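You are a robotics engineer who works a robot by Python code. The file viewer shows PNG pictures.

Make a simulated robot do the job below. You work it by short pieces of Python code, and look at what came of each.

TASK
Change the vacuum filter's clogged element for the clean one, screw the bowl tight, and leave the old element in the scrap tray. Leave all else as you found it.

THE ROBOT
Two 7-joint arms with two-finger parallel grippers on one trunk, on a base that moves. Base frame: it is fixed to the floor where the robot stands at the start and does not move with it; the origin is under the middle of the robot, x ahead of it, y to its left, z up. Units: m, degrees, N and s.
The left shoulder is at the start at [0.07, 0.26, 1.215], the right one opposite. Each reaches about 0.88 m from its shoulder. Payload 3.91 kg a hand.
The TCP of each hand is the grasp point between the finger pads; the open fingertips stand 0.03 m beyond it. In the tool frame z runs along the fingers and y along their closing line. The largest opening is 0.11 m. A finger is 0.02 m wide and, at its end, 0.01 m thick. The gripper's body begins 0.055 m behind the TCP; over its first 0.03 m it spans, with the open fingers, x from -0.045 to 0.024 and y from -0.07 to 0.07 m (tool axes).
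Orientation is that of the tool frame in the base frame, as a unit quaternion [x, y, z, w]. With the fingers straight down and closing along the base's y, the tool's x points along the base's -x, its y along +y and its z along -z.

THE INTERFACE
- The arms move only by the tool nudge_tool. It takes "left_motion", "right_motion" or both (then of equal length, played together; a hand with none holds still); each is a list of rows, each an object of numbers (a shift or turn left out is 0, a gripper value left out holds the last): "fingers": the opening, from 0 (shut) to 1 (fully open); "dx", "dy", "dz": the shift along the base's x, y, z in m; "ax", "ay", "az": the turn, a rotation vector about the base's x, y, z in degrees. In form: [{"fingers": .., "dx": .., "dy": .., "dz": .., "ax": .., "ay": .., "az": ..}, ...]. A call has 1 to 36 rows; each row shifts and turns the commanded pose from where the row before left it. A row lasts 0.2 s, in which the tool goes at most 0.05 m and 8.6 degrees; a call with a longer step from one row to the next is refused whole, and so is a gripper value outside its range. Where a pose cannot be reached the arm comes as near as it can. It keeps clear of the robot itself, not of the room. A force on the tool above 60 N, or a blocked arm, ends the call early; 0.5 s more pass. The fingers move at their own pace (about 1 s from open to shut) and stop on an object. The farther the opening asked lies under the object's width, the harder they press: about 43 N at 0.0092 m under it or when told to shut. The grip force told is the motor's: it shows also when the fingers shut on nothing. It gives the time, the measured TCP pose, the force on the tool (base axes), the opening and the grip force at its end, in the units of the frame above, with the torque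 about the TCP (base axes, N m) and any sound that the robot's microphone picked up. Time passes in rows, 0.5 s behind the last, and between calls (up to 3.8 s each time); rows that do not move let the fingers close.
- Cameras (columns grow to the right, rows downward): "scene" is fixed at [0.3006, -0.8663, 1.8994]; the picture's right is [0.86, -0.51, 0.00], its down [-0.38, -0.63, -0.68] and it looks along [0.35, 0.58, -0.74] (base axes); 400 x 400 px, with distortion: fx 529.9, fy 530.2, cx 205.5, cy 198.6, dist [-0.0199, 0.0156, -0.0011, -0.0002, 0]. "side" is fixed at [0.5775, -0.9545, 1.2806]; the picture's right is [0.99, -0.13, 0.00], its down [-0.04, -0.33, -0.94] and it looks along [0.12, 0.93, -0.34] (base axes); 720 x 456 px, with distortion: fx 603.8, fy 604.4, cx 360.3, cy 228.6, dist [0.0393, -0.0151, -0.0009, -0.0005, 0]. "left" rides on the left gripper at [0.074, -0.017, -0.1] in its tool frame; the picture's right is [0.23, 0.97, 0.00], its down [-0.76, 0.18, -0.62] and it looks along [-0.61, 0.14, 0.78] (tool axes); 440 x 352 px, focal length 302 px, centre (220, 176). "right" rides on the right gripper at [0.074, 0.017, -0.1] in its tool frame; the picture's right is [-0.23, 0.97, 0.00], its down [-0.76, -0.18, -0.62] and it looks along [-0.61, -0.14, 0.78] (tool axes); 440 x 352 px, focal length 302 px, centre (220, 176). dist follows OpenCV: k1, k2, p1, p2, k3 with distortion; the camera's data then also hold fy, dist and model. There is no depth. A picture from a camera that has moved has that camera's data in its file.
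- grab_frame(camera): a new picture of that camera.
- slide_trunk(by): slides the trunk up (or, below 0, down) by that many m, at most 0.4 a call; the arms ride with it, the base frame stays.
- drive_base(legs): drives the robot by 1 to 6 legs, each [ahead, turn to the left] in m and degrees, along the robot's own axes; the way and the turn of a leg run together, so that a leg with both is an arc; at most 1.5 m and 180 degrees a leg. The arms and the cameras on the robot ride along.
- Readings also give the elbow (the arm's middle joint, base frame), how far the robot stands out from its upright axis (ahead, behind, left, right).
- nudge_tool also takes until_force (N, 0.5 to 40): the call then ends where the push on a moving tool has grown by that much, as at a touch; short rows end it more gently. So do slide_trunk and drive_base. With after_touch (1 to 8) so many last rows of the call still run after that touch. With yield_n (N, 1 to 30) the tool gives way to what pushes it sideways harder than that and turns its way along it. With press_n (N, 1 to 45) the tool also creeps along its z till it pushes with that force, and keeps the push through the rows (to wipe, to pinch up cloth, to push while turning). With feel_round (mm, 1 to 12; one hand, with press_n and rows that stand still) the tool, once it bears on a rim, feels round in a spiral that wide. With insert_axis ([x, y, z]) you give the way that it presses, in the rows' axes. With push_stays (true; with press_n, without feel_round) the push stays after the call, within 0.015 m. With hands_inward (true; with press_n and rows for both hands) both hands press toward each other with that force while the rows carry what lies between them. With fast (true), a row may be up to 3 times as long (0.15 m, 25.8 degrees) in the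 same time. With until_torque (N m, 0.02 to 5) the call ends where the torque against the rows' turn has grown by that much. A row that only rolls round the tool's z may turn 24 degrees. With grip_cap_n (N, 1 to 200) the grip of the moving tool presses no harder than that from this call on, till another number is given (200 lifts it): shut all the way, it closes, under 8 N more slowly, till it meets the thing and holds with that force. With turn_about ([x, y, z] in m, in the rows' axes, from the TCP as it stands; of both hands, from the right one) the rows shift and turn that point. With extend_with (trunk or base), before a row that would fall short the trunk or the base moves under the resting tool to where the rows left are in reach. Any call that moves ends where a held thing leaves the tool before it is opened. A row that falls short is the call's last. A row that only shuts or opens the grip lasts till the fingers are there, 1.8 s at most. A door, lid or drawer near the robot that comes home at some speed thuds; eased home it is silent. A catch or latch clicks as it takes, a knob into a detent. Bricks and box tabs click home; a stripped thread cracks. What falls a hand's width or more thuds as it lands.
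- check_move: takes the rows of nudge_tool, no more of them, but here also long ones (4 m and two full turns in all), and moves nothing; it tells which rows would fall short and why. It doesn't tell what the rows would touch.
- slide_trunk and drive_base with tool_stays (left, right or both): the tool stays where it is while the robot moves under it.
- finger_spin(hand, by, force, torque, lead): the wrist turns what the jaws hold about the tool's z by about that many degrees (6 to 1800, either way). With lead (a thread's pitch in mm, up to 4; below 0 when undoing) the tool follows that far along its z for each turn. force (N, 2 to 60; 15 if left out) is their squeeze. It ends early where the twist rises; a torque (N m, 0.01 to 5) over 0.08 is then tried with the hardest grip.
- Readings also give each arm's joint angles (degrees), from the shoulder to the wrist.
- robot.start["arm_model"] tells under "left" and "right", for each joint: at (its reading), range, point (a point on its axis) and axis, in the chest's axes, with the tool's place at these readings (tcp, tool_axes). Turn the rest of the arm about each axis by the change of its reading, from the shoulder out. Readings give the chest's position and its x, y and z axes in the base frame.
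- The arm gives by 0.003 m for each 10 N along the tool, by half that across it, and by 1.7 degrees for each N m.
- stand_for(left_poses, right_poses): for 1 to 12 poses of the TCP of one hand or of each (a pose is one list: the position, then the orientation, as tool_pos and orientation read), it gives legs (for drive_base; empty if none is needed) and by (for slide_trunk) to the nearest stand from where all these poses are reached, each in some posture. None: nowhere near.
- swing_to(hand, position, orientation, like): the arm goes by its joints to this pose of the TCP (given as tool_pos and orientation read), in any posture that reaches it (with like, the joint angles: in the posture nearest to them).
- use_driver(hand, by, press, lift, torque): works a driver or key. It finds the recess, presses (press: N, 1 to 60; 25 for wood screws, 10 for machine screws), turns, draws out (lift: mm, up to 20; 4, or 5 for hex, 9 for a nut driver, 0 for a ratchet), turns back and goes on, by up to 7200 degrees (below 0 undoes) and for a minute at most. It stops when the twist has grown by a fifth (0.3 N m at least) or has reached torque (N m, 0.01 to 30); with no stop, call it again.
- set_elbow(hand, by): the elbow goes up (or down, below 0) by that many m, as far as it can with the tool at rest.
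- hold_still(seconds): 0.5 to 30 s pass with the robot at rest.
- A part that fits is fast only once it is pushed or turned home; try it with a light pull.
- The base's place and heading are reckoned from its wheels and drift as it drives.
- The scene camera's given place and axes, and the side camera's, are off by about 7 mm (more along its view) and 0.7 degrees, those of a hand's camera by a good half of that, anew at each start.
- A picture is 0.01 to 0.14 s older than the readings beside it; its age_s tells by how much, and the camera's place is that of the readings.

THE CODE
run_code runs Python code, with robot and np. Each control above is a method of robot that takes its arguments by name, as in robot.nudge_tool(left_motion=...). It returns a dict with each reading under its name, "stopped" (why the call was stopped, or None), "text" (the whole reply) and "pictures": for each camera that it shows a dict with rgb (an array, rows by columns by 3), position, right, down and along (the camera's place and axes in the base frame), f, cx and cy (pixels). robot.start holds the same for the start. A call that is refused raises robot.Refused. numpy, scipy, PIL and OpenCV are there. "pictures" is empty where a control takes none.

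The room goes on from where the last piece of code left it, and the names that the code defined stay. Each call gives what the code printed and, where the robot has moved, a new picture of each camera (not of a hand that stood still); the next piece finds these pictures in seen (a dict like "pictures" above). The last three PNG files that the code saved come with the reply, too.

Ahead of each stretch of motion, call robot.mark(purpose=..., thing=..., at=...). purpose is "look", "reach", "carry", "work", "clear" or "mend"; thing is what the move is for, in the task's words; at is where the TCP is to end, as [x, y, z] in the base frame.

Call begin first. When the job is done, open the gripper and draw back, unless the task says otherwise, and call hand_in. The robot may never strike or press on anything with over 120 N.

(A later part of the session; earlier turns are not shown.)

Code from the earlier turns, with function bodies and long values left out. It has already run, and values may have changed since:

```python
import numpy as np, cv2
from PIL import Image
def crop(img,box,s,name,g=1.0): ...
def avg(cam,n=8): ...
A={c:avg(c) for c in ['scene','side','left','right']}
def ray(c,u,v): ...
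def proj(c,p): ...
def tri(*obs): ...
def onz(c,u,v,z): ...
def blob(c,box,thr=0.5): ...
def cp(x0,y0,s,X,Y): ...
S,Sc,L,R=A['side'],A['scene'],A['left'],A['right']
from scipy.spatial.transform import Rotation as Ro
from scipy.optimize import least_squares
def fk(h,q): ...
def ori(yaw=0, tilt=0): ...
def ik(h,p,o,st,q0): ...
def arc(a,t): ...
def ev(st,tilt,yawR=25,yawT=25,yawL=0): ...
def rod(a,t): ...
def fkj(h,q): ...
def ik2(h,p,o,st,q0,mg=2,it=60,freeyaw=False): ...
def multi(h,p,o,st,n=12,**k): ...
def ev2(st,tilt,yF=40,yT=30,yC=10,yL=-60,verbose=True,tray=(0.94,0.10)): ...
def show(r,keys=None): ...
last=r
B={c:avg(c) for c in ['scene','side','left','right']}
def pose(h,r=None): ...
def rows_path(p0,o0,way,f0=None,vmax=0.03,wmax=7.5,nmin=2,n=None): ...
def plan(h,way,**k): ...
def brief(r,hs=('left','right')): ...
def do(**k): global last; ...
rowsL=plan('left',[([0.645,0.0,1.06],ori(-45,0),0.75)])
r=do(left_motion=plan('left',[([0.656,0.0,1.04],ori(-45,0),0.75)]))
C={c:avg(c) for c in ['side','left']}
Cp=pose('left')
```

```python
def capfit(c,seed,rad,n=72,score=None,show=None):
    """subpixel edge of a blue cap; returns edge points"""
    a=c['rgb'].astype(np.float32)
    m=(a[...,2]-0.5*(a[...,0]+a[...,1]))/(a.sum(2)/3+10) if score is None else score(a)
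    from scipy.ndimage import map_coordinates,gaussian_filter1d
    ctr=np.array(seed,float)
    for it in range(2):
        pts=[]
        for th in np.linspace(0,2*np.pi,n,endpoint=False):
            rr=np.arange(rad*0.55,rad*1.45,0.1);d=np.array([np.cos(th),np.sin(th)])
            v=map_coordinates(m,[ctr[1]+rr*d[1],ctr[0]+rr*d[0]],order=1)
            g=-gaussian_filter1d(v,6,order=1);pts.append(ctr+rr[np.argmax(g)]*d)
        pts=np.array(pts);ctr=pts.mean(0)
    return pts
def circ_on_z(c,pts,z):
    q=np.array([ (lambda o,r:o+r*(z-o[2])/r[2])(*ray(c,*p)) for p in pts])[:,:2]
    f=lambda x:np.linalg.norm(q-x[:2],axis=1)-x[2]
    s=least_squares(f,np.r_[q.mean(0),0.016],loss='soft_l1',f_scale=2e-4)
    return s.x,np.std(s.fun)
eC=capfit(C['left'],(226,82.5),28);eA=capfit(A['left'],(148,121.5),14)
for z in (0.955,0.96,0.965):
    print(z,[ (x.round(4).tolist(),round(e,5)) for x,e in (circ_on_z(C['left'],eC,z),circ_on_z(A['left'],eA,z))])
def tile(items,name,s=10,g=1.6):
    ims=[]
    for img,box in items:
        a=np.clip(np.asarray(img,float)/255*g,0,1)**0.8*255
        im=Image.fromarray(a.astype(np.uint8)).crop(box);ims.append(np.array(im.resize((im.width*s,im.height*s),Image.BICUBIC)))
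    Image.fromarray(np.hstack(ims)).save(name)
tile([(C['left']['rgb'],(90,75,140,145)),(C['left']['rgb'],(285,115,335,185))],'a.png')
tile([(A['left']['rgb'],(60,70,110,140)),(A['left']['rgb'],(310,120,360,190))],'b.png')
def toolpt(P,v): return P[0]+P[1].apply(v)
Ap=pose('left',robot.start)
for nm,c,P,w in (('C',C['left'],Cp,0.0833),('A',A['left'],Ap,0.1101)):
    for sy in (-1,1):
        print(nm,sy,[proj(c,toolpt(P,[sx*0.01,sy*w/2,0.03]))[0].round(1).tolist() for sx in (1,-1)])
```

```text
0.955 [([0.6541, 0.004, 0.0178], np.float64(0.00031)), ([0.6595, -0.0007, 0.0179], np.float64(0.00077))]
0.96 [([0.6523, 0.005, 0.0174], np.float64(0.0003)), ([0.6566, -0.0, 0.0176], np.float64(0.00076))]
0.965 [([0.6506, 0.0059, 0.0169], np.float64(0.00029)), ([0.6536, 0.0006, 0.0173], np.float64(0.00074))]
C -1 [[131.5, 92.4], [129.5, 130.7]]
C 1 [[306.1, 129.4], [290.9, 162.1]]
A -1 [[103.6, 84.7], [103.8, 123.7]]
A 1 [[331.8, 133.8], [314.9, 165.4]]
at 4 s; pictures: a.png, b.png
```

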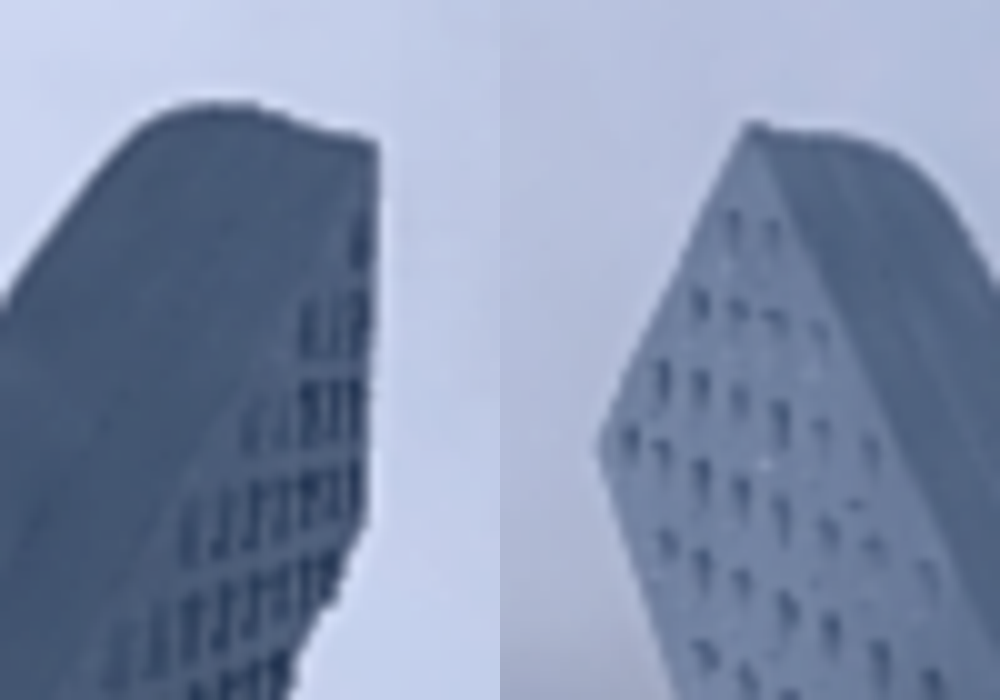

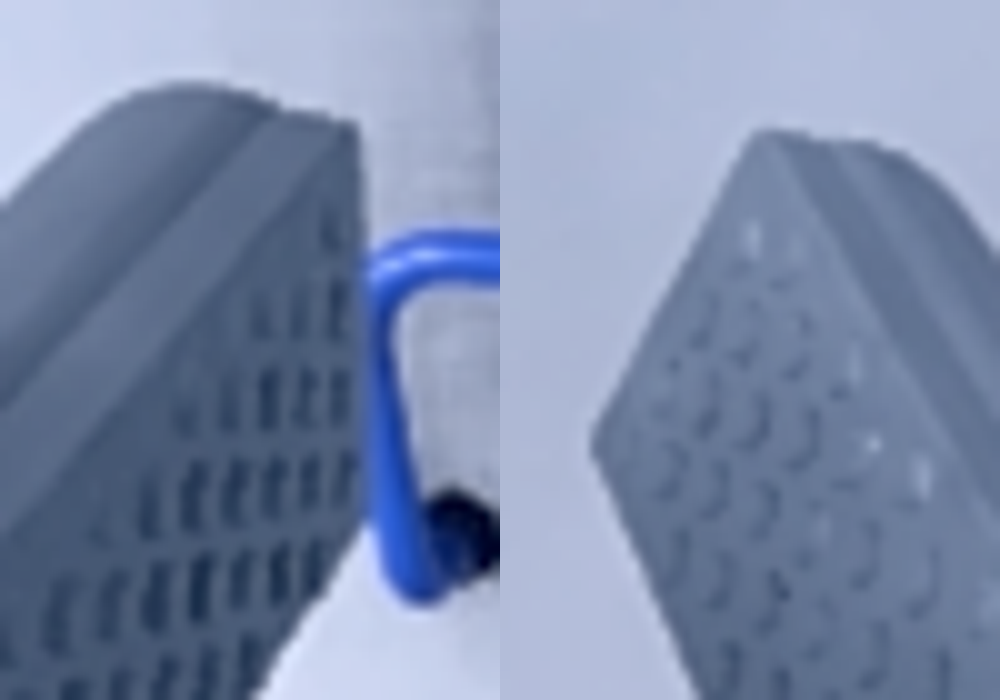

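```python
def camtool(c,P):
    Rt=P[1].as_matrix()
    return Rt.T@(np.array(c['position'])-P[0]),np.array([c['right'],c['down'],c['along']])@Rt
print(camtool(C['left'],Cp),camtool(A['left'],Ap))
def nomcam(h):
    s=1 if h=='left' else -1
    Rn=np.array([[0.2283*s,0.9737,0],[-0.7616,0.1787*s,-0.6229],[-0.6065,0.1419*s,0.7823]])
    u,_,vt=np.linalg.svd(Rn);return np.array([0.074,-0.017*s,-0.1]),u@vt
def mk(h,x,P=None,rgb=None):
    p,Rn=nomcam(h);p=p+x[:3];Rn=Ro.from_rotvec(x[3:6]).as_matrix()@Rn
    if P is not None:
        p=P[0]+P[1].apply(p);Rn=Rn@P[1].as_matrix().T
    return dict(position=p,right=Rn[0],down=Rn[1],along=Rn[2],f=302.4,cx=219.5,cy=175.5,rgb=rgb)
fo={'left':[(0.0833,[(127.9,89.2),(126.9,127.5),(310.0,127.0),(294.7,160.2)]),(0.1101,[(95.9,82.2),(97.0,122.3),(335.8,132.8),(318.9,165.0)])]}
def fres(h,x,dw,tz,hw):
    c=mk(h,x);out=[]
    for w,uv in fo[h]:
        pts=[[sx*hw,sy*(w+dw)/2,tz] for sy in (-1,1) for sx in (1,-1)]
        out.append((proj(c,np.array(pts))+0.5-np.array(uv)).ravel())
    return np.concatenate(out)
def f(x): return np.r_[fres('left',x[:6],x[6],0.03+x[7],0.01+x[8])/0.4,x[:3]/0.003,x[3:6]/np.radians(0.35),x[6]/0.002,x[7]/0.002,x[8]/0.0005]
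s=least_squares(f,np.zeros(9),x_scale=1e-3);xL=s.x
print((xL[:3]*1000),np.degrees(xL[3:6]),xL[6:]*1000,s.fun[:16]*0.4)
for z in (0.955,0.96,0.965):
    print(z,[ (x.round(4).tolist(),round(e,5)) for x,e in (circ_on_z(mk('left',xL,Cp),eC,z),circ_on_z(mk('left',xL,Ap),eA,z))])
# side camera: where do the fingertips appear vs. predicted
for sy in (-1,1):
    print(((proj(C['side'],np.array([toolpt(Cp,[sx*0.01,sy*(0.0833/2+t),0.03]) for sx in (1,-1) for t in (0,0.01)]))+0.5-[280,130])*6).round().tolist())
```

```text
(array([ 0.072, -0.016, -0.099]), array([[ 0.226,  0.974, -0.001],
       [-0.763,  0.176, -0.622],
       [-0.606,  0.141,  0.783]])) (array([ 0.072, -0.017, -0.1  ]), array([[ 0.228,  0.974,  0.   ],
       [-0.762,  0.179, -0.623],
       [-0.607,  0.142,  0.782]]))
[-4.299  1.656  2.692] [ 0.084  0.084 -0.286] [ 1.319 -1.196 -0.206] [ 0.104 -0.208 -0.494  0.276 -0.021  0.283 -0.177 -0.059  0.208  0.081  0.179 -0.151  0.251 -0.031 -0.098 -0.184]
0.955 [([0.6565, 0.0027, 0.0178], np.float64(0.00031)), ([0.6611, 0.0014, 0.0177], np.float64(0.00077))]
0.96 [([0.6547, 0.0036, 0.0173], np.float64(0.0003)), ([0.6581, 0.002, 0.0174], np.float64(0.00075))]
0.965 [([0.6529, 0.0046, 0.0168], np.float64(0.00029)), ([0.6552, 0.0027, 0.0172], np.float64(0.00074))]
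[[164.0, 370.0], [139.0, 378.0], [221.0, 383.0], [196.0, 391.0]]
[[361.0, 304.0], [384.0, 297.0], [417.0, 315.0], [439.0, 308.0]]
at 4 s; pictures: none, as the robot has not moved
```

```python
p,o=pose('left')
down=plan('left',[([0.654,0.004,0.953],ori(-45,0),0.62)],vmax=0.02)
for a in (-20,20):
    print(a,robot.check_move(left_motion=down+[dict(az=a)]*14)['text'])
print(last['text'])
```

```text
-20 every row is in reach
20 left hand would fall short: row 10, 11, 12, 13, 14, 15, 16, 17, 18, 19 (row 10: joint 5, 7 at its end (1 is at the shoulder); short by 0.002 m and 14.0 degrees; another posture of the arm reaches the last pose; with extend_with the robot looks for a place from which the rows are in reach)
time_s: 4.5
left_tool_pos: [0.6514, -0.0, 1.0419]
left_orientation: [0.381, 0.925, 0.001, 0.001]
left_wrist_force: [-0.6, -0.8, -0.5]
left_moment: [-0.01, -0.03, 0.01]
left_width: 0.0833
left_finger_force: 0.0
left_joint angles: [119.3, -16.7, -112.3, 84.4, -61.5, 30.6, 138.1]
left_elbow: [0.5382, 0.207, 1.3791]
right_tool_pos: [0.7181, -0.3207, 1.178]
right_orientation: [-0.091, 0.996, 0.0, 0.0]
right_wrist_force: [-0.5, -1.0, -0.3]
right_moment: [0.02, -0.01, -0.03]
right_width: 0.11
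right_finger_force: 0.1
right_joint angles: [-22.1, 145.0, 17.6, 105.6, -57.6, 42.7, 138.6]
right_elbow: [0.4786, -0.4083, 1.4958]
left joints allow a turn about the tool's z of: [70.0, -40.0]
trunk travel left (down, up): [-0.725, 0.215]
robot x, y, heading: [0.1798, 0.0157, 10.5]
stands out: [0.52, 0.284, 0.331, 0.55]
chest position: [0.1831, 0.0176, 1.2147]
chest axes: [[0.9837, 0.1798, -0.0001], [-0.1798, 0.9837, 0.0001], [0.0001, -0.0001, 1.0]]
at 4 s; pictures: scene, side
```

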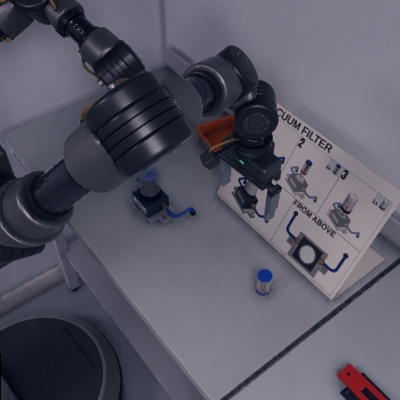

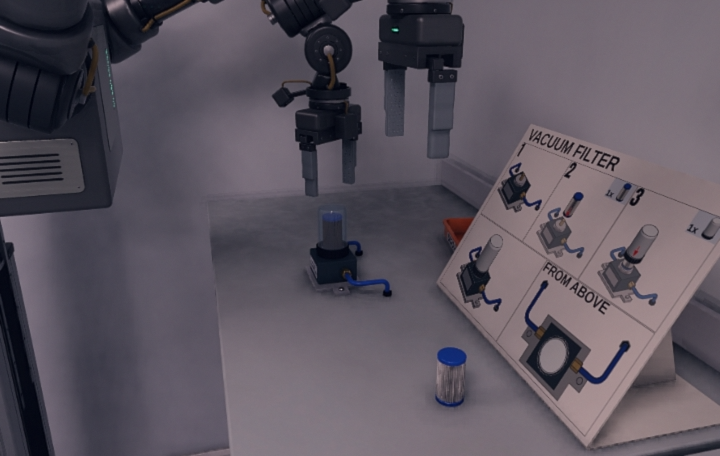

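```python
r=do(left_motion=plan('left',[([0.654,0.004,0.953],ori(-115,0),0.64)],vmax=0.02,wmax=8.0))
D={c:avg(c) for c in ['side','left']}
Dp=pose('left')
crop(D['left']['rgb'],(80,20,340,260),4,'a.png',1.5)
crop(D['side']['rgb'],(280,130,410,310),6,'b.png',1.9)
```

```text
t 7.1 stopped: None
left [0.6532, 0.0033, 0.9525] yaw -115.4 z [-0.006 -0.002 -1.   ] F [-0.2, 0.3, -0.5] M [0.02, -0.01, -0.01] w 0.0701 g 0.0 q [110.5, -18.4, -119.4, 84.0, -55.5, 23.3, 68.6]
["left joints allow a turn about the tool's z of: [60.0, -110.0]"]
at 7 s; pictures: scene, left, side, a.png, b.png
```

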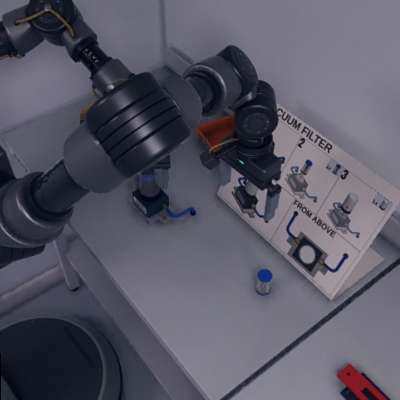

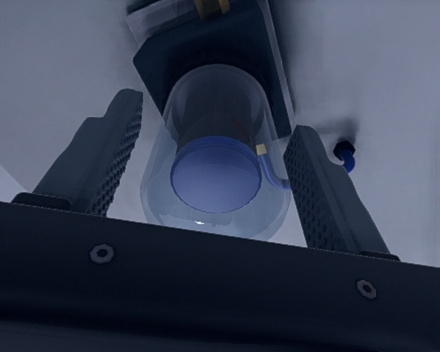

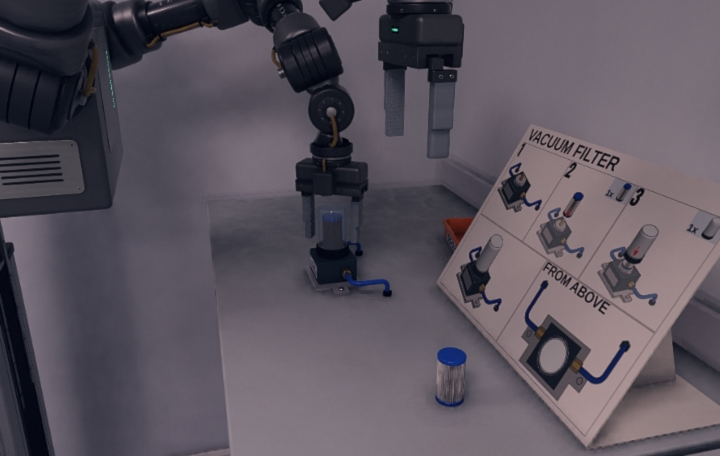

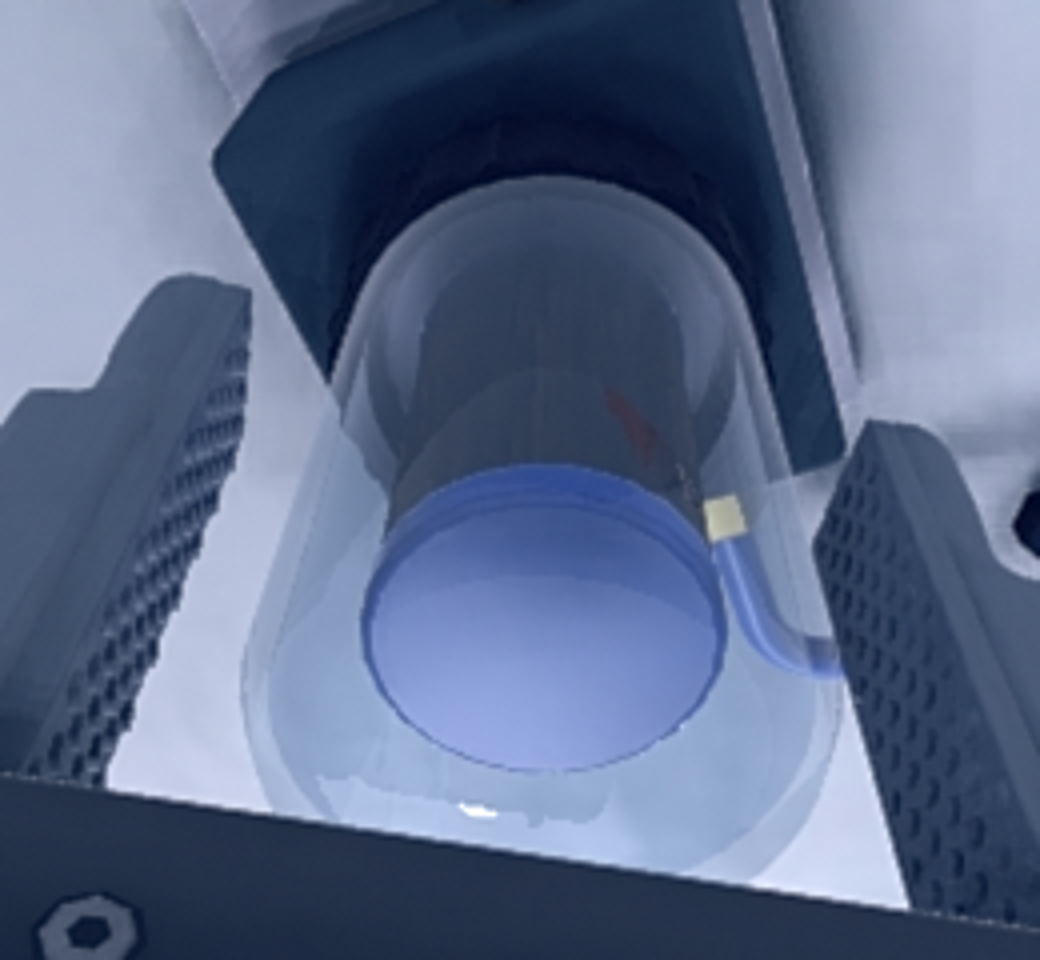

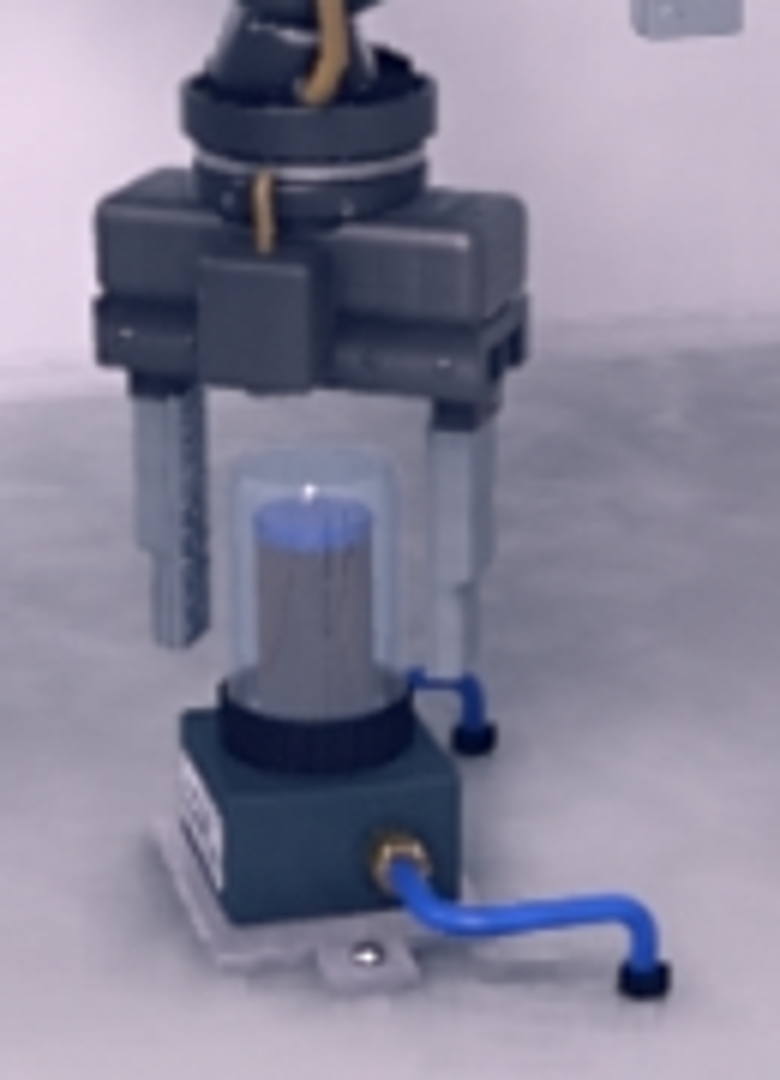

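```python
def cpp(x0,y0,s,L_): return np.array([cp(x0,y0,s,*p) for p in L_])
# far edge of cap top (silhouette) and near lower edge of cap, ring/bowl boundary
eDtop=cpp(80,20,4,[(363,640),(378,688),(420,733),(480,763),(545,772),(610,762),(670,730),(712,680),(726,635)])
eDlow=cpp(80,20,4,[(420,503),(470,475),(545,463),(610,472),(665,500)])
eDring=cpp(80,20,4,[(375,278),(420,222),(480,185),(550,174),(620,185),(690,228),(735,285)])
eCring=cpp(120,10,5,[(385,128),(420,87),(470,57),(530,46),(590,57),(640,88),(675,130)])
fo['left'].append((0.0701,[(142.8,92.5),(None,None),(297.3,124.8),(283.0,157.8)]))
fo['left'][-1]=(0.0701,[(142.8,92.5),(140.5,131),(297.3,124.8),(283.0,157.8)])
def onplane(c,pts,z):
    return np.array([(lambda o,r:o+r*(z-o[2])/r[2])(*ray(c,*p)) for p in pts])[:,:2]
def cres(c,pts,ctr,z,rad): return np.linalg.norm(onplane(c,pts,z)-ctr,axis=1)-rad
def pert(P,d): return (P[0]+d[:3],Ro.from_rotvec(d[3:6])*P[1])
def f(x):
    cam=x[:6];ctr=x[9:11]+[0.654,0.004];zt_=0.963+x[11];rc=0.017+x[12];zr=0.915+x[13];rb=0.0245+x[14];th=0.004+x[15]
    cC=mk('left',cam,pert(Cp,x[16:22]));cD=mk('left',cam,pert(Dp,x[22:28]))
    return np.r_[fres('left',cam,x[6],0.03+x[7],0.01+x[8])/0.5,x[:3]/0.003,x[3:6]/np.radians(0.35),x[6]/0.002,x[7]/0.002,x[8]/0.0005,
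      cres(cC,eC[4:33:3],ctr,zt_,rc)/3e-4,cres(cC,eC[42:68:4],ctr,zt_-th,rc)/3e-4,cres(cD,eDtop,ctr,zt_,rc)/2e-4,cres(cD,eDlow,ctr,zt_-th,rc)/2e-4,
      cres(cD,eDring,ctr,zr,rb)/3e-4,cres(cC,eCring,ctr,zr,rb)/3e-4,x[11]/0.003,x[13]/0.003,x[15]/0.002,
      x[16:19]/6e-4,x[19:22]/0.002,x[22:25]/6e-4,x[25:28]/0.002]
s=least_squares(f,np.zeros(28),x_scale=1e-3);x=s.x
cov=np.linalg.inv(s.jac.T@s.jac);sd=np.sqrt(np.diag(cov))
print('cam',x[:3]*1000,np.degrees(x[3:6]),x[6:9]*1000)
print('axis',(x[9:11]+[0.654,0.004]).round(4).tolist(),sd[9:11]*1000,'ztop',0.963+x[11],sd[11],'rc',0.017+x[12],'zr',0.915+x[13],'rb',0.0245+x[14],'th',0.004+x[15])
print('pose pert',x[16:19]*1000,x[22:25]*1000,np.degrees(x[25:28]),'rms',np.sqrt(np.mean(s.fun**2)))
xL=x[:9].copy()
```

```text
cam [-3.018  2.476  2.056] [ 0.306  0.473 -0.192] [ 2.081 -1.158 -0.108]
axis [0.6532, 0.0042] [0.484 0.616] ztop 0.9652923351079098 0.0014308252535323886 rc 0.016446873961181236 zr 0.9121950308409528 rb 0.025212307001427927 th 0.005132259757331751
pose pert [-0.135  0.156 -0.26 ] [ 0.135 -0.156  0.28 ] [ 0.105 -0.015 -0.   ] rms 0.6849477467977712
at 7 s; pictures: none, as the robot has not moved
```

```python
robot.mark(purpose='work',thing="vacuum filter's bowl (unscrew)",at=[0.6532,0.004,0.9525])
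r=do(left_motion=[dict(fingers=0.0,dy=0.0005),dict(),dict(),dict(),dict(az=1.5),dict(az=2),dict(az=1.5),dict(),dict(),dict()])
print(r['text'])
```

```text
t 9.6 stopped: None
left [0.6541, 0.004, 0.952] yaw -111.0 z [-0.008 -0.003 -1.   ] F [-0.4, 0.7, 0.6] M [0.01, 0.0, -0.32] w 0.0507 g 42.9 q [109.9, -18.0, -118.6, 84.0, -56.6, 22.6, 72.5]
["left joints allow a turn about the tool's z of: [70.0, -110.0]"]
time_s: 9.6
left_tool_pos: [0.6541, 0.004, 0.952]
left_orientation: [0.824, 0.566, -0.004, -0.001]
left_wrist_force: [-0.4, 0.7, 0.6]
left_mean force: [-0.36, 1.3, 0.35]
left_moment: [0.01, 0.0, -0.32]
left_width: 0.0507
left_finger_force: 42.9
left_joint angles: [109.9, -18.0, -118.6, 84.0, -56.6, 22.6, 72.5]
left_elbow: [0.5583, 0.2063, 1.3215]
right_tool_pos: [0.7181, -0.3207, 1.1779]
right_orientation: [-0.09, 0.996, 0.0, 0.0]
right_wrist_force: [0.3, -0.1, -0.1]
right_mean force: [-0.42, -0.05, -0.39]
right_moment: [0.02, 0.02, -0.01]
right_width: 0.11
right_finger_force: 0.0
right_joint angles: [-22.0, 145.0, 17.6, 105.4, -57.6, 42.8, 138.5]
right_elbow: [0.4803, -0.4029, 1.4952]
left joints allow a turn about the tool's z of: [70.0, -110.0]
trunk travel left (down, up): [-0.725, 0.215]
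robot x, y, heading: [0.1798, 0.0157, 10.5]
stands out: [0.522, 0.284, 0.332, 0.549]
chest position: [0.182, 0.0174, 1.215]
chest axes: [[0.9837, 0.1798, -0.0001], [-0.1798, 0.9837, 0.0001], [0.0001, -0.0001, 1.0]]
at 10 s; pictures: scene, left, side
```

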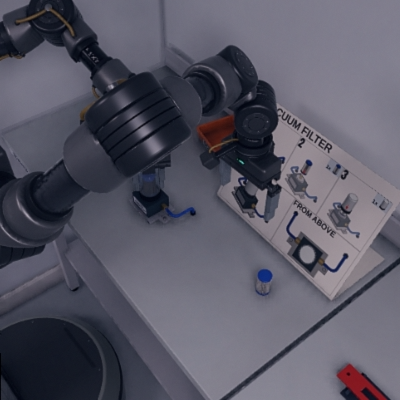

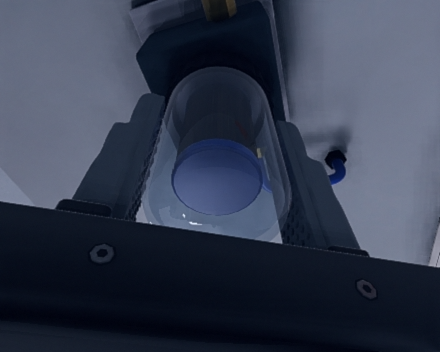

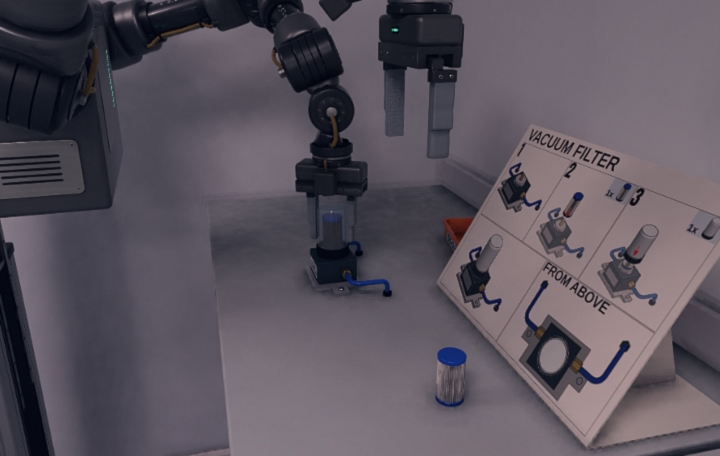

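```python
r=do(left_motion=[dict(az=4),dict(az=6,dz=0.0001)])
```

```text
t 10.4 stopped: None
left [0.654, 0.004, 0.952] yaw -100.7 z [-0.009 -0.005 -1.   ] F [-2.7, -1.0, -1.0] M [-0.06, 0.05, -0.25] w 0.0507 g 42.1 q [108.7, -17.4, -116.7, 83.6, -59.1, 21.4, 81.5]
["left joints allow a turn about the tool's z of: [80.0, -100.0]"]
at 10 s; pictures: scene, left, side
```

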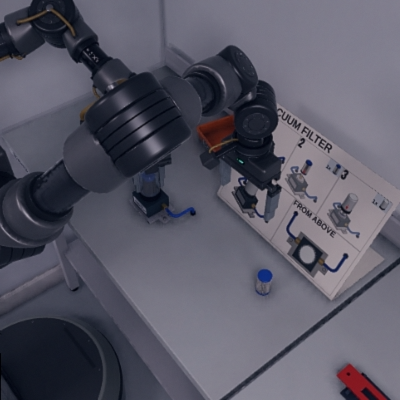

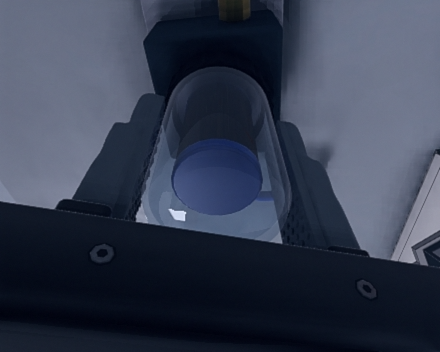

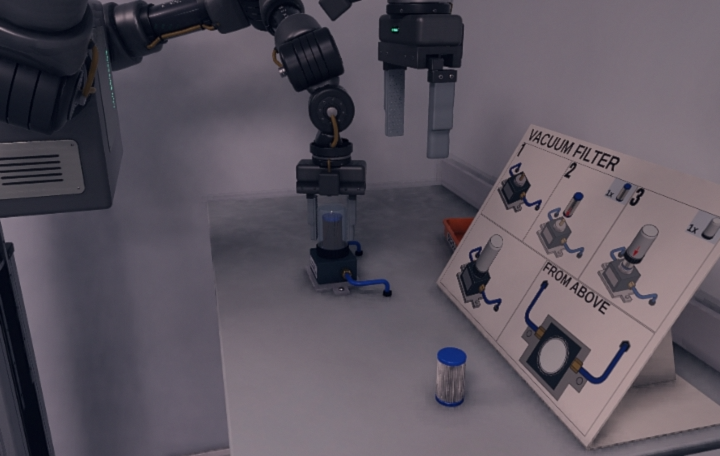

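```python
robot.mark(purpose='work',thing="vacuum filter's bowl (unscrew)",at=[0.654,0.004,0.96])
last=r=robot.finger_spin(hand='left',by=-1080,force=25,torque=0.8,lead=-3)
brief(r,['left'])
E={c:avg(c,6) for c in ['side','left']}
crop(E['left']['rgb'],(80,20,340,260),4,'a.png',1.8)
crop(E['side']['rgb'],(280,130,410,310),6,'b.png',1.9)
```

```text
t 71.1 stopped: None
left [0.6538, 0.0045, 0.9571] yaw -19.6 z [ 0.014 -0.002 -1.   ] F [-0.2, 0.6, -0.1] M [0.0, -0.02, -0.02] w 0.065 g 0.0 q [94.3, -14.5, -96.4, 78.1, -83.4, 4.7, 152.7]
['fingers rolled: -560.0', 'strokes: 6']
at 71 s; pictures: scene, left, side, a.png, b.png
```

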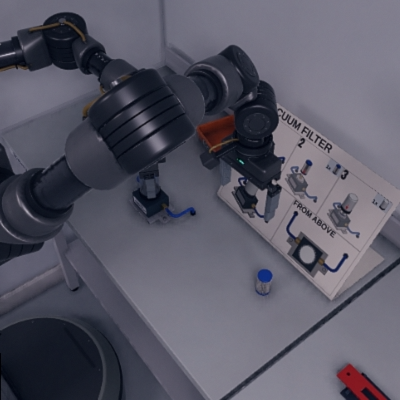

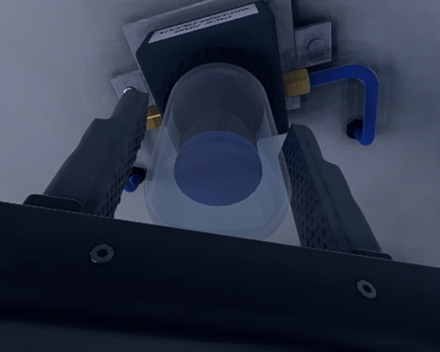

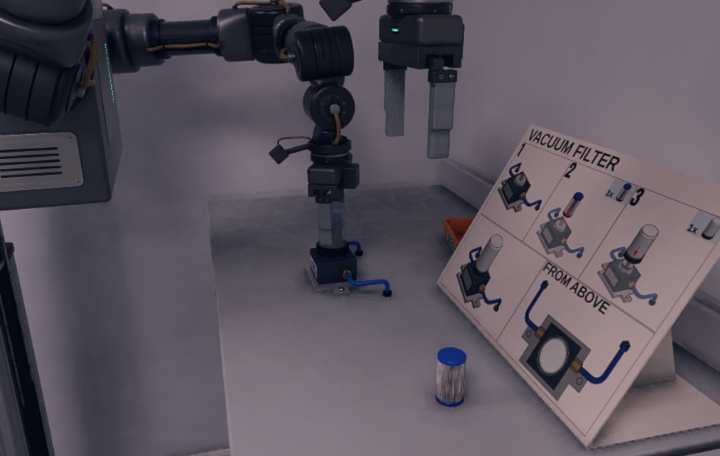

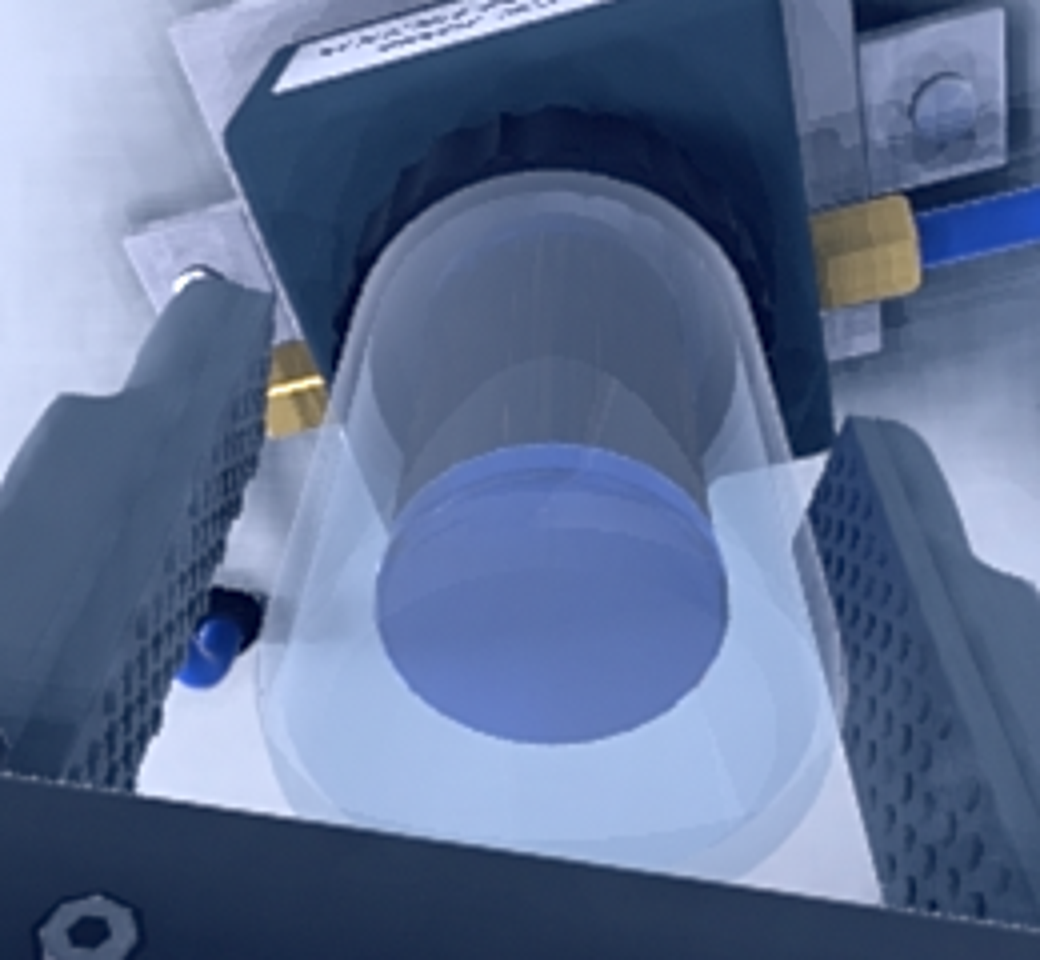

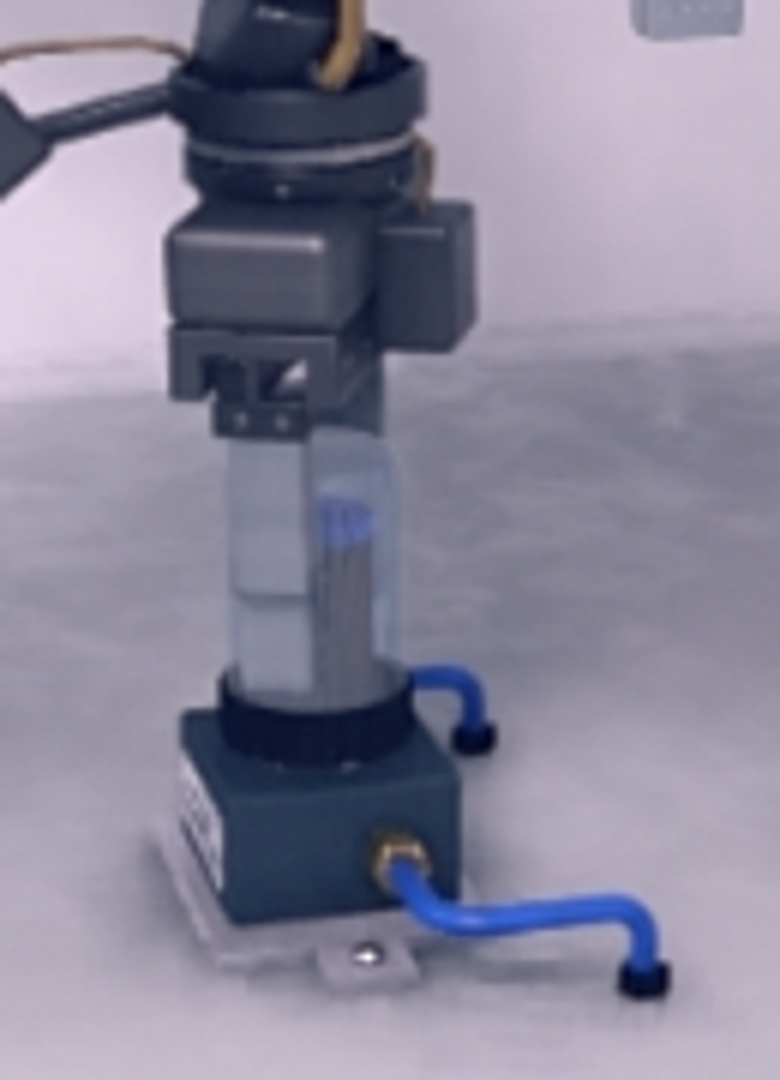

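```python
def ringprof(c):
    a=c['rgb'].astype(float).sum(2)/3
    return a[238:264,329:337].mean(1)
def ringedge(c):
    p=ringprof(c);top=p[3:7].mean();dark=p[13:16].min();h=(top+dark)/2
    i=np.argmax((p<h)&(np.arange(len(p))>5));return 238+i-1+(p[i-1]-h)/(p[i-1]-p[i])
for nm,c in (('A',A['side']),('C',C['side']),('D',D['side']),('E',E['side'])):
    print(nm,ringprof(c).round(0),ringedge(c))
print('px per mm',(proj(S,[0.652,-0.022,0.913])-proj(S,[0.652,-0.022,0.914]))[0])
# rectify the label on the block's front
c=E['left'];src=np.float32([cp(80,20,4,270,94),cp(80,20,4,298,44),cp(80,20,4,660,-52),cp(80,20,4,665,-12)])
lab=cv2.warpPerspective(c['rgb'].astype(np.float32),cv2.getPerspectiveTransform(src,np.float32([[50,50],[50,350],[850,350],[850,50]])),(900,400),flags=cv2.INTER_CUBIC)
Image.fromarray(np.clip(lab*2,0,255).astype(np.uint8)).save('a.png')
```

```text
A [43. 42. 42. 42. 42. 42. 41. 41. 41. 41. 41. 33. 16. 10.  9. 10.  9.  9.  9.  9.  9. 14. 18. 21. 22. 22.] 249.44775564803805
C [42. 42. 43. 42. 42. 42. 42. 41. 41. 42. 42. 34. 17. 10. 10. 10. 10. 10.  9.  9.  9. 13. 16. 20. 24. 23.] 249.4647741241549
D [43. 42. 42. 42. 42. 42. 42. 42. 41. 42. 41. 33. 17. 10. 10. 10. 10. 10. 10.  9.  9. 13. 16. 19. 23. 23.] 249.44747217068647
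E [49. 49. 49. 49. 49. 48. 47. 43. 41. 40. 26. 10.  9.  9.  9.  9.  9. 10.  9. 11. 15. 15. 16. 19. 23. 23.] 247.81604251012146
px per mm [0.01  0.561]
at 71 s; pictures: a.png
```

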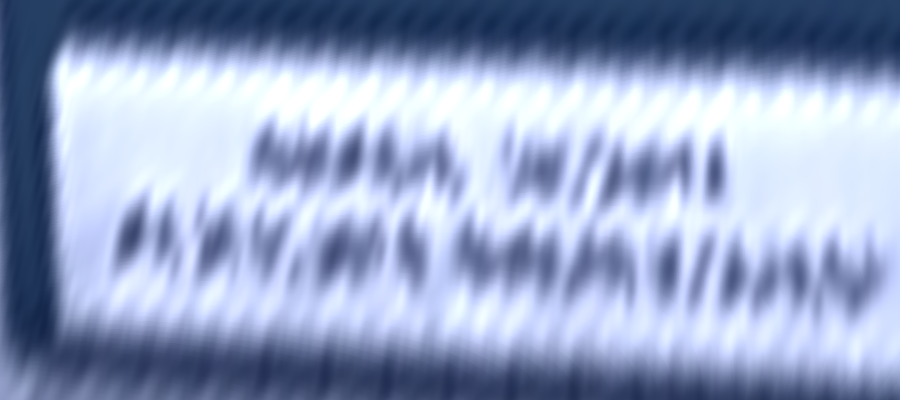

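```python
def fkbase(h,r):
    t,Rm,ps,J=fkj(h,np.array(r[h+'_joint angles'],float))
    Rc=np.array(r['chest axes']).T
    return (Rc@t+np.array(r['chest position'])).round(4).tolist(),(Rc@Rm)[:,2].round(4).tolist()
print(fkbase('left',last),pose('left')[0].tolist(),pose('left')[1].apply([0,0,1]))
print(camtool(E['left'],pose('left')))
print(robot.check_move(left_motion=[dict(az=-22.5)]*8+[dict(az=15)]*12)['text'])
```

```text
([0.6542, 0.0035, 0.9566], [0.0162, -0.0, -0.9999]) [0.6538, 0.0045, 0.9571] [ 0.014 -0.002 -1.   ]
(array([ 0.073, -0.017, -0.1  ]), array([[ 0.225,  0.974, -0.001],
       [-0.762,  0.175, -0.623],
       [-0.607,  0.141,  0.782]]))
every row is in reach
at 71 s; pictures: scene, side
```

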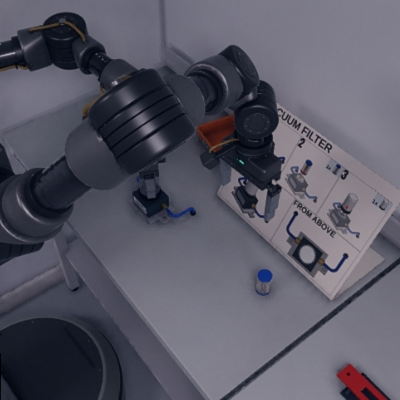

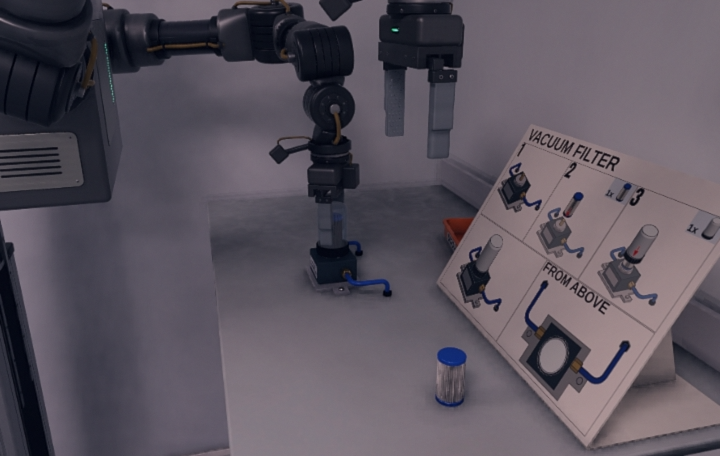

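```python
r=do(left_motion=[dict(az=-12)]+[dict(az=-22)]*8+[dict(az=-12)])
print(fkbase('left',last))
```

```text
t 73.6 stopped: None
left [0.6539, 0.0042, 0.9549] yaw 140.2 z [-0.014  0.009 -1.   ] F [-0.4, -0.5, -0.3] M [0.03, -0.02, -0.01] w 0.065 g 0.0 q [110.2, -18.9, -119.8, 83.4, -56.0, 23.7, -36.0]
["left joints allow a turn about the tool's z of: [60.0, -220.0]"]
([0.6524, 0.0044, 0.9554], [-0.0132, 0.0096, -0.9999])
at 74 s; pictures: scene, left, side
```

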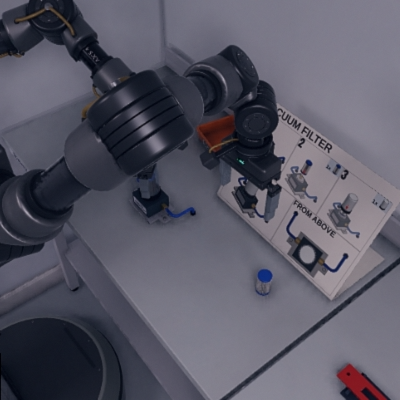

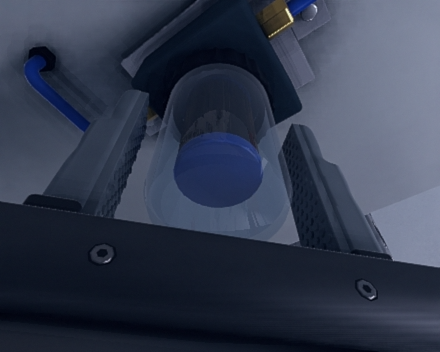

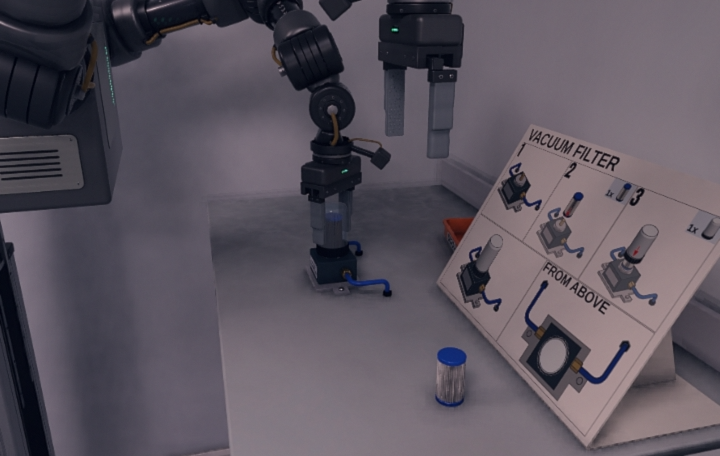

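```python
rows=[dict(ax=-0.46,ay=-0.78,dx=0.0003),dict(fingers=0.0),dict(az=8,dz=0.0004)]+[dict(az=18,dz=0.0002)]*9+[dict(az=8,dz=0.0002),dict(),dict(),dict()]
try:
    r=do(left_motion=rows)
    print(fkbase('left',last))
    F_=avg('side',6);print(ringedge(F_));crop(F_['rgb'],(280,130,410,310),6,'b.png',1.9)
except robot.Refused as e: print('refused',e)
```

```text
t 77.3 stopped: None
left [0.6544, 0.0024, 0.9565] yaw -41.5 z [ 0.  0. -1.] F [0.6, -0.3, -0.7] M [0.01, -0.03, 0.01] w 0.0504 g 43.3 q [102.5, -15.8, -107.5, 81.0, -71.1, 15.1, 135.7]
["left joints allow a turn about the tool's z of: [140.0, -40.0]"]
([0.6537, 0.0031, 0.9563], [-0.0006, 0.0005, -1.0])
247.56664874001228
at 77 s; pictures: scene, left, side, b.png
```

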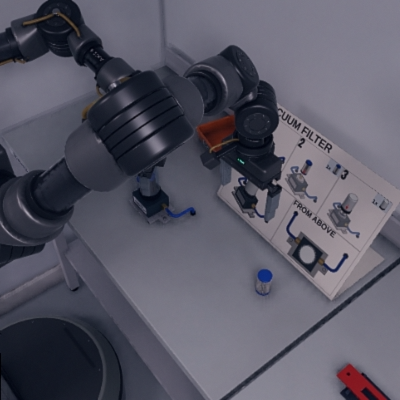

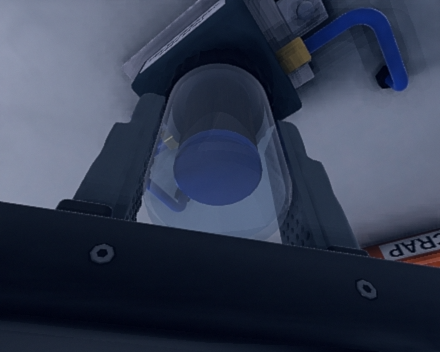

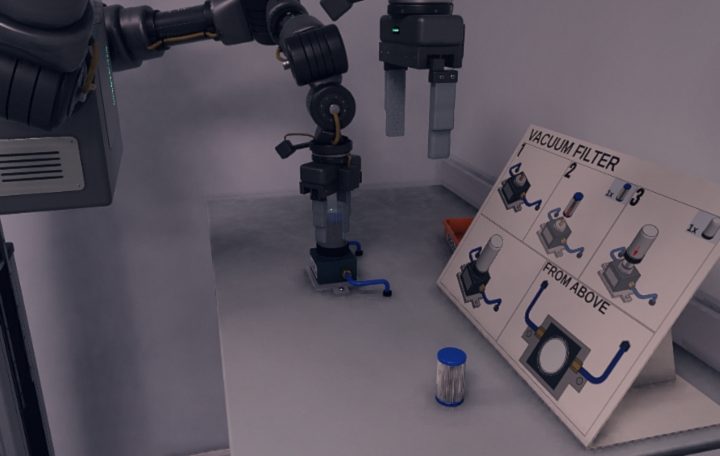

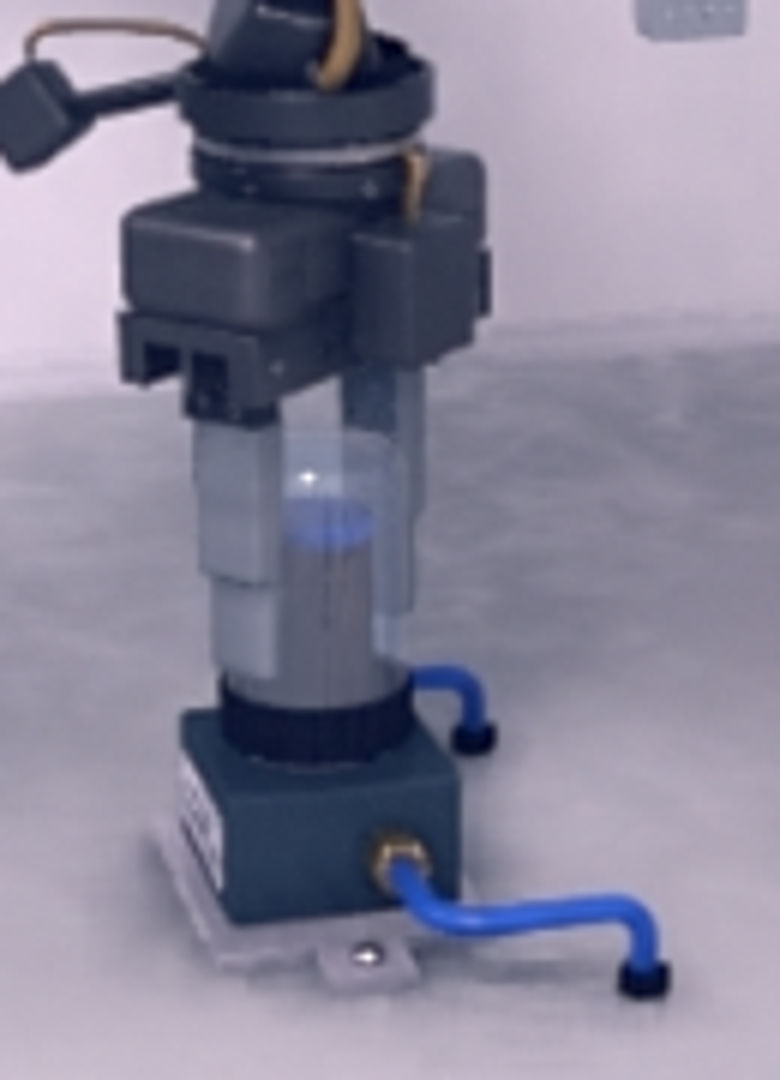

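```python
P_off=pose('left')
robot.mark(purpose='carry',thing="vacuum filter's bowl (lift off)",at=[0.654,0.003,1.04])
rows=[dict(dz=0.001)]*5+[dict(dz=0.002),dict(dz=0.003)]+[dict(dz=0.005)]*3
r=do(left_motion=rows,until_force=6)
F_=avg('side',6);print(ringedge(F_));crop(F_['rgb'],(280,130,410,310),6,'b.png',1.9)
```

```text
t 78.6 stopped: stopped in row 4 (left hand): the force on the tool changed by as much as was asked; the commanded pose now lies on the row's line, as far along as the tool got
left [0.6544, 0.0024, 0.9565] yaw -41.5 z [ 0.  0. -1.] F [0.7, -0.1, 0.9] M [0.01, -0.02, 0.01] w 0.0504 g 43.1 q [102.5, -15.8, -107.4, 81.0, -71.2, 15.0, 135.6]
["left joints allow a turn about the tool's z of: [140.0, -40.0]", "stopped in row 4 (left hand): the force on the tool changed by as much as was asked; the commanded pose now lies on the row's line, as far along as the tool got"]
247.56849053724054
at 79 s; pictures: scene, side, b.png
```

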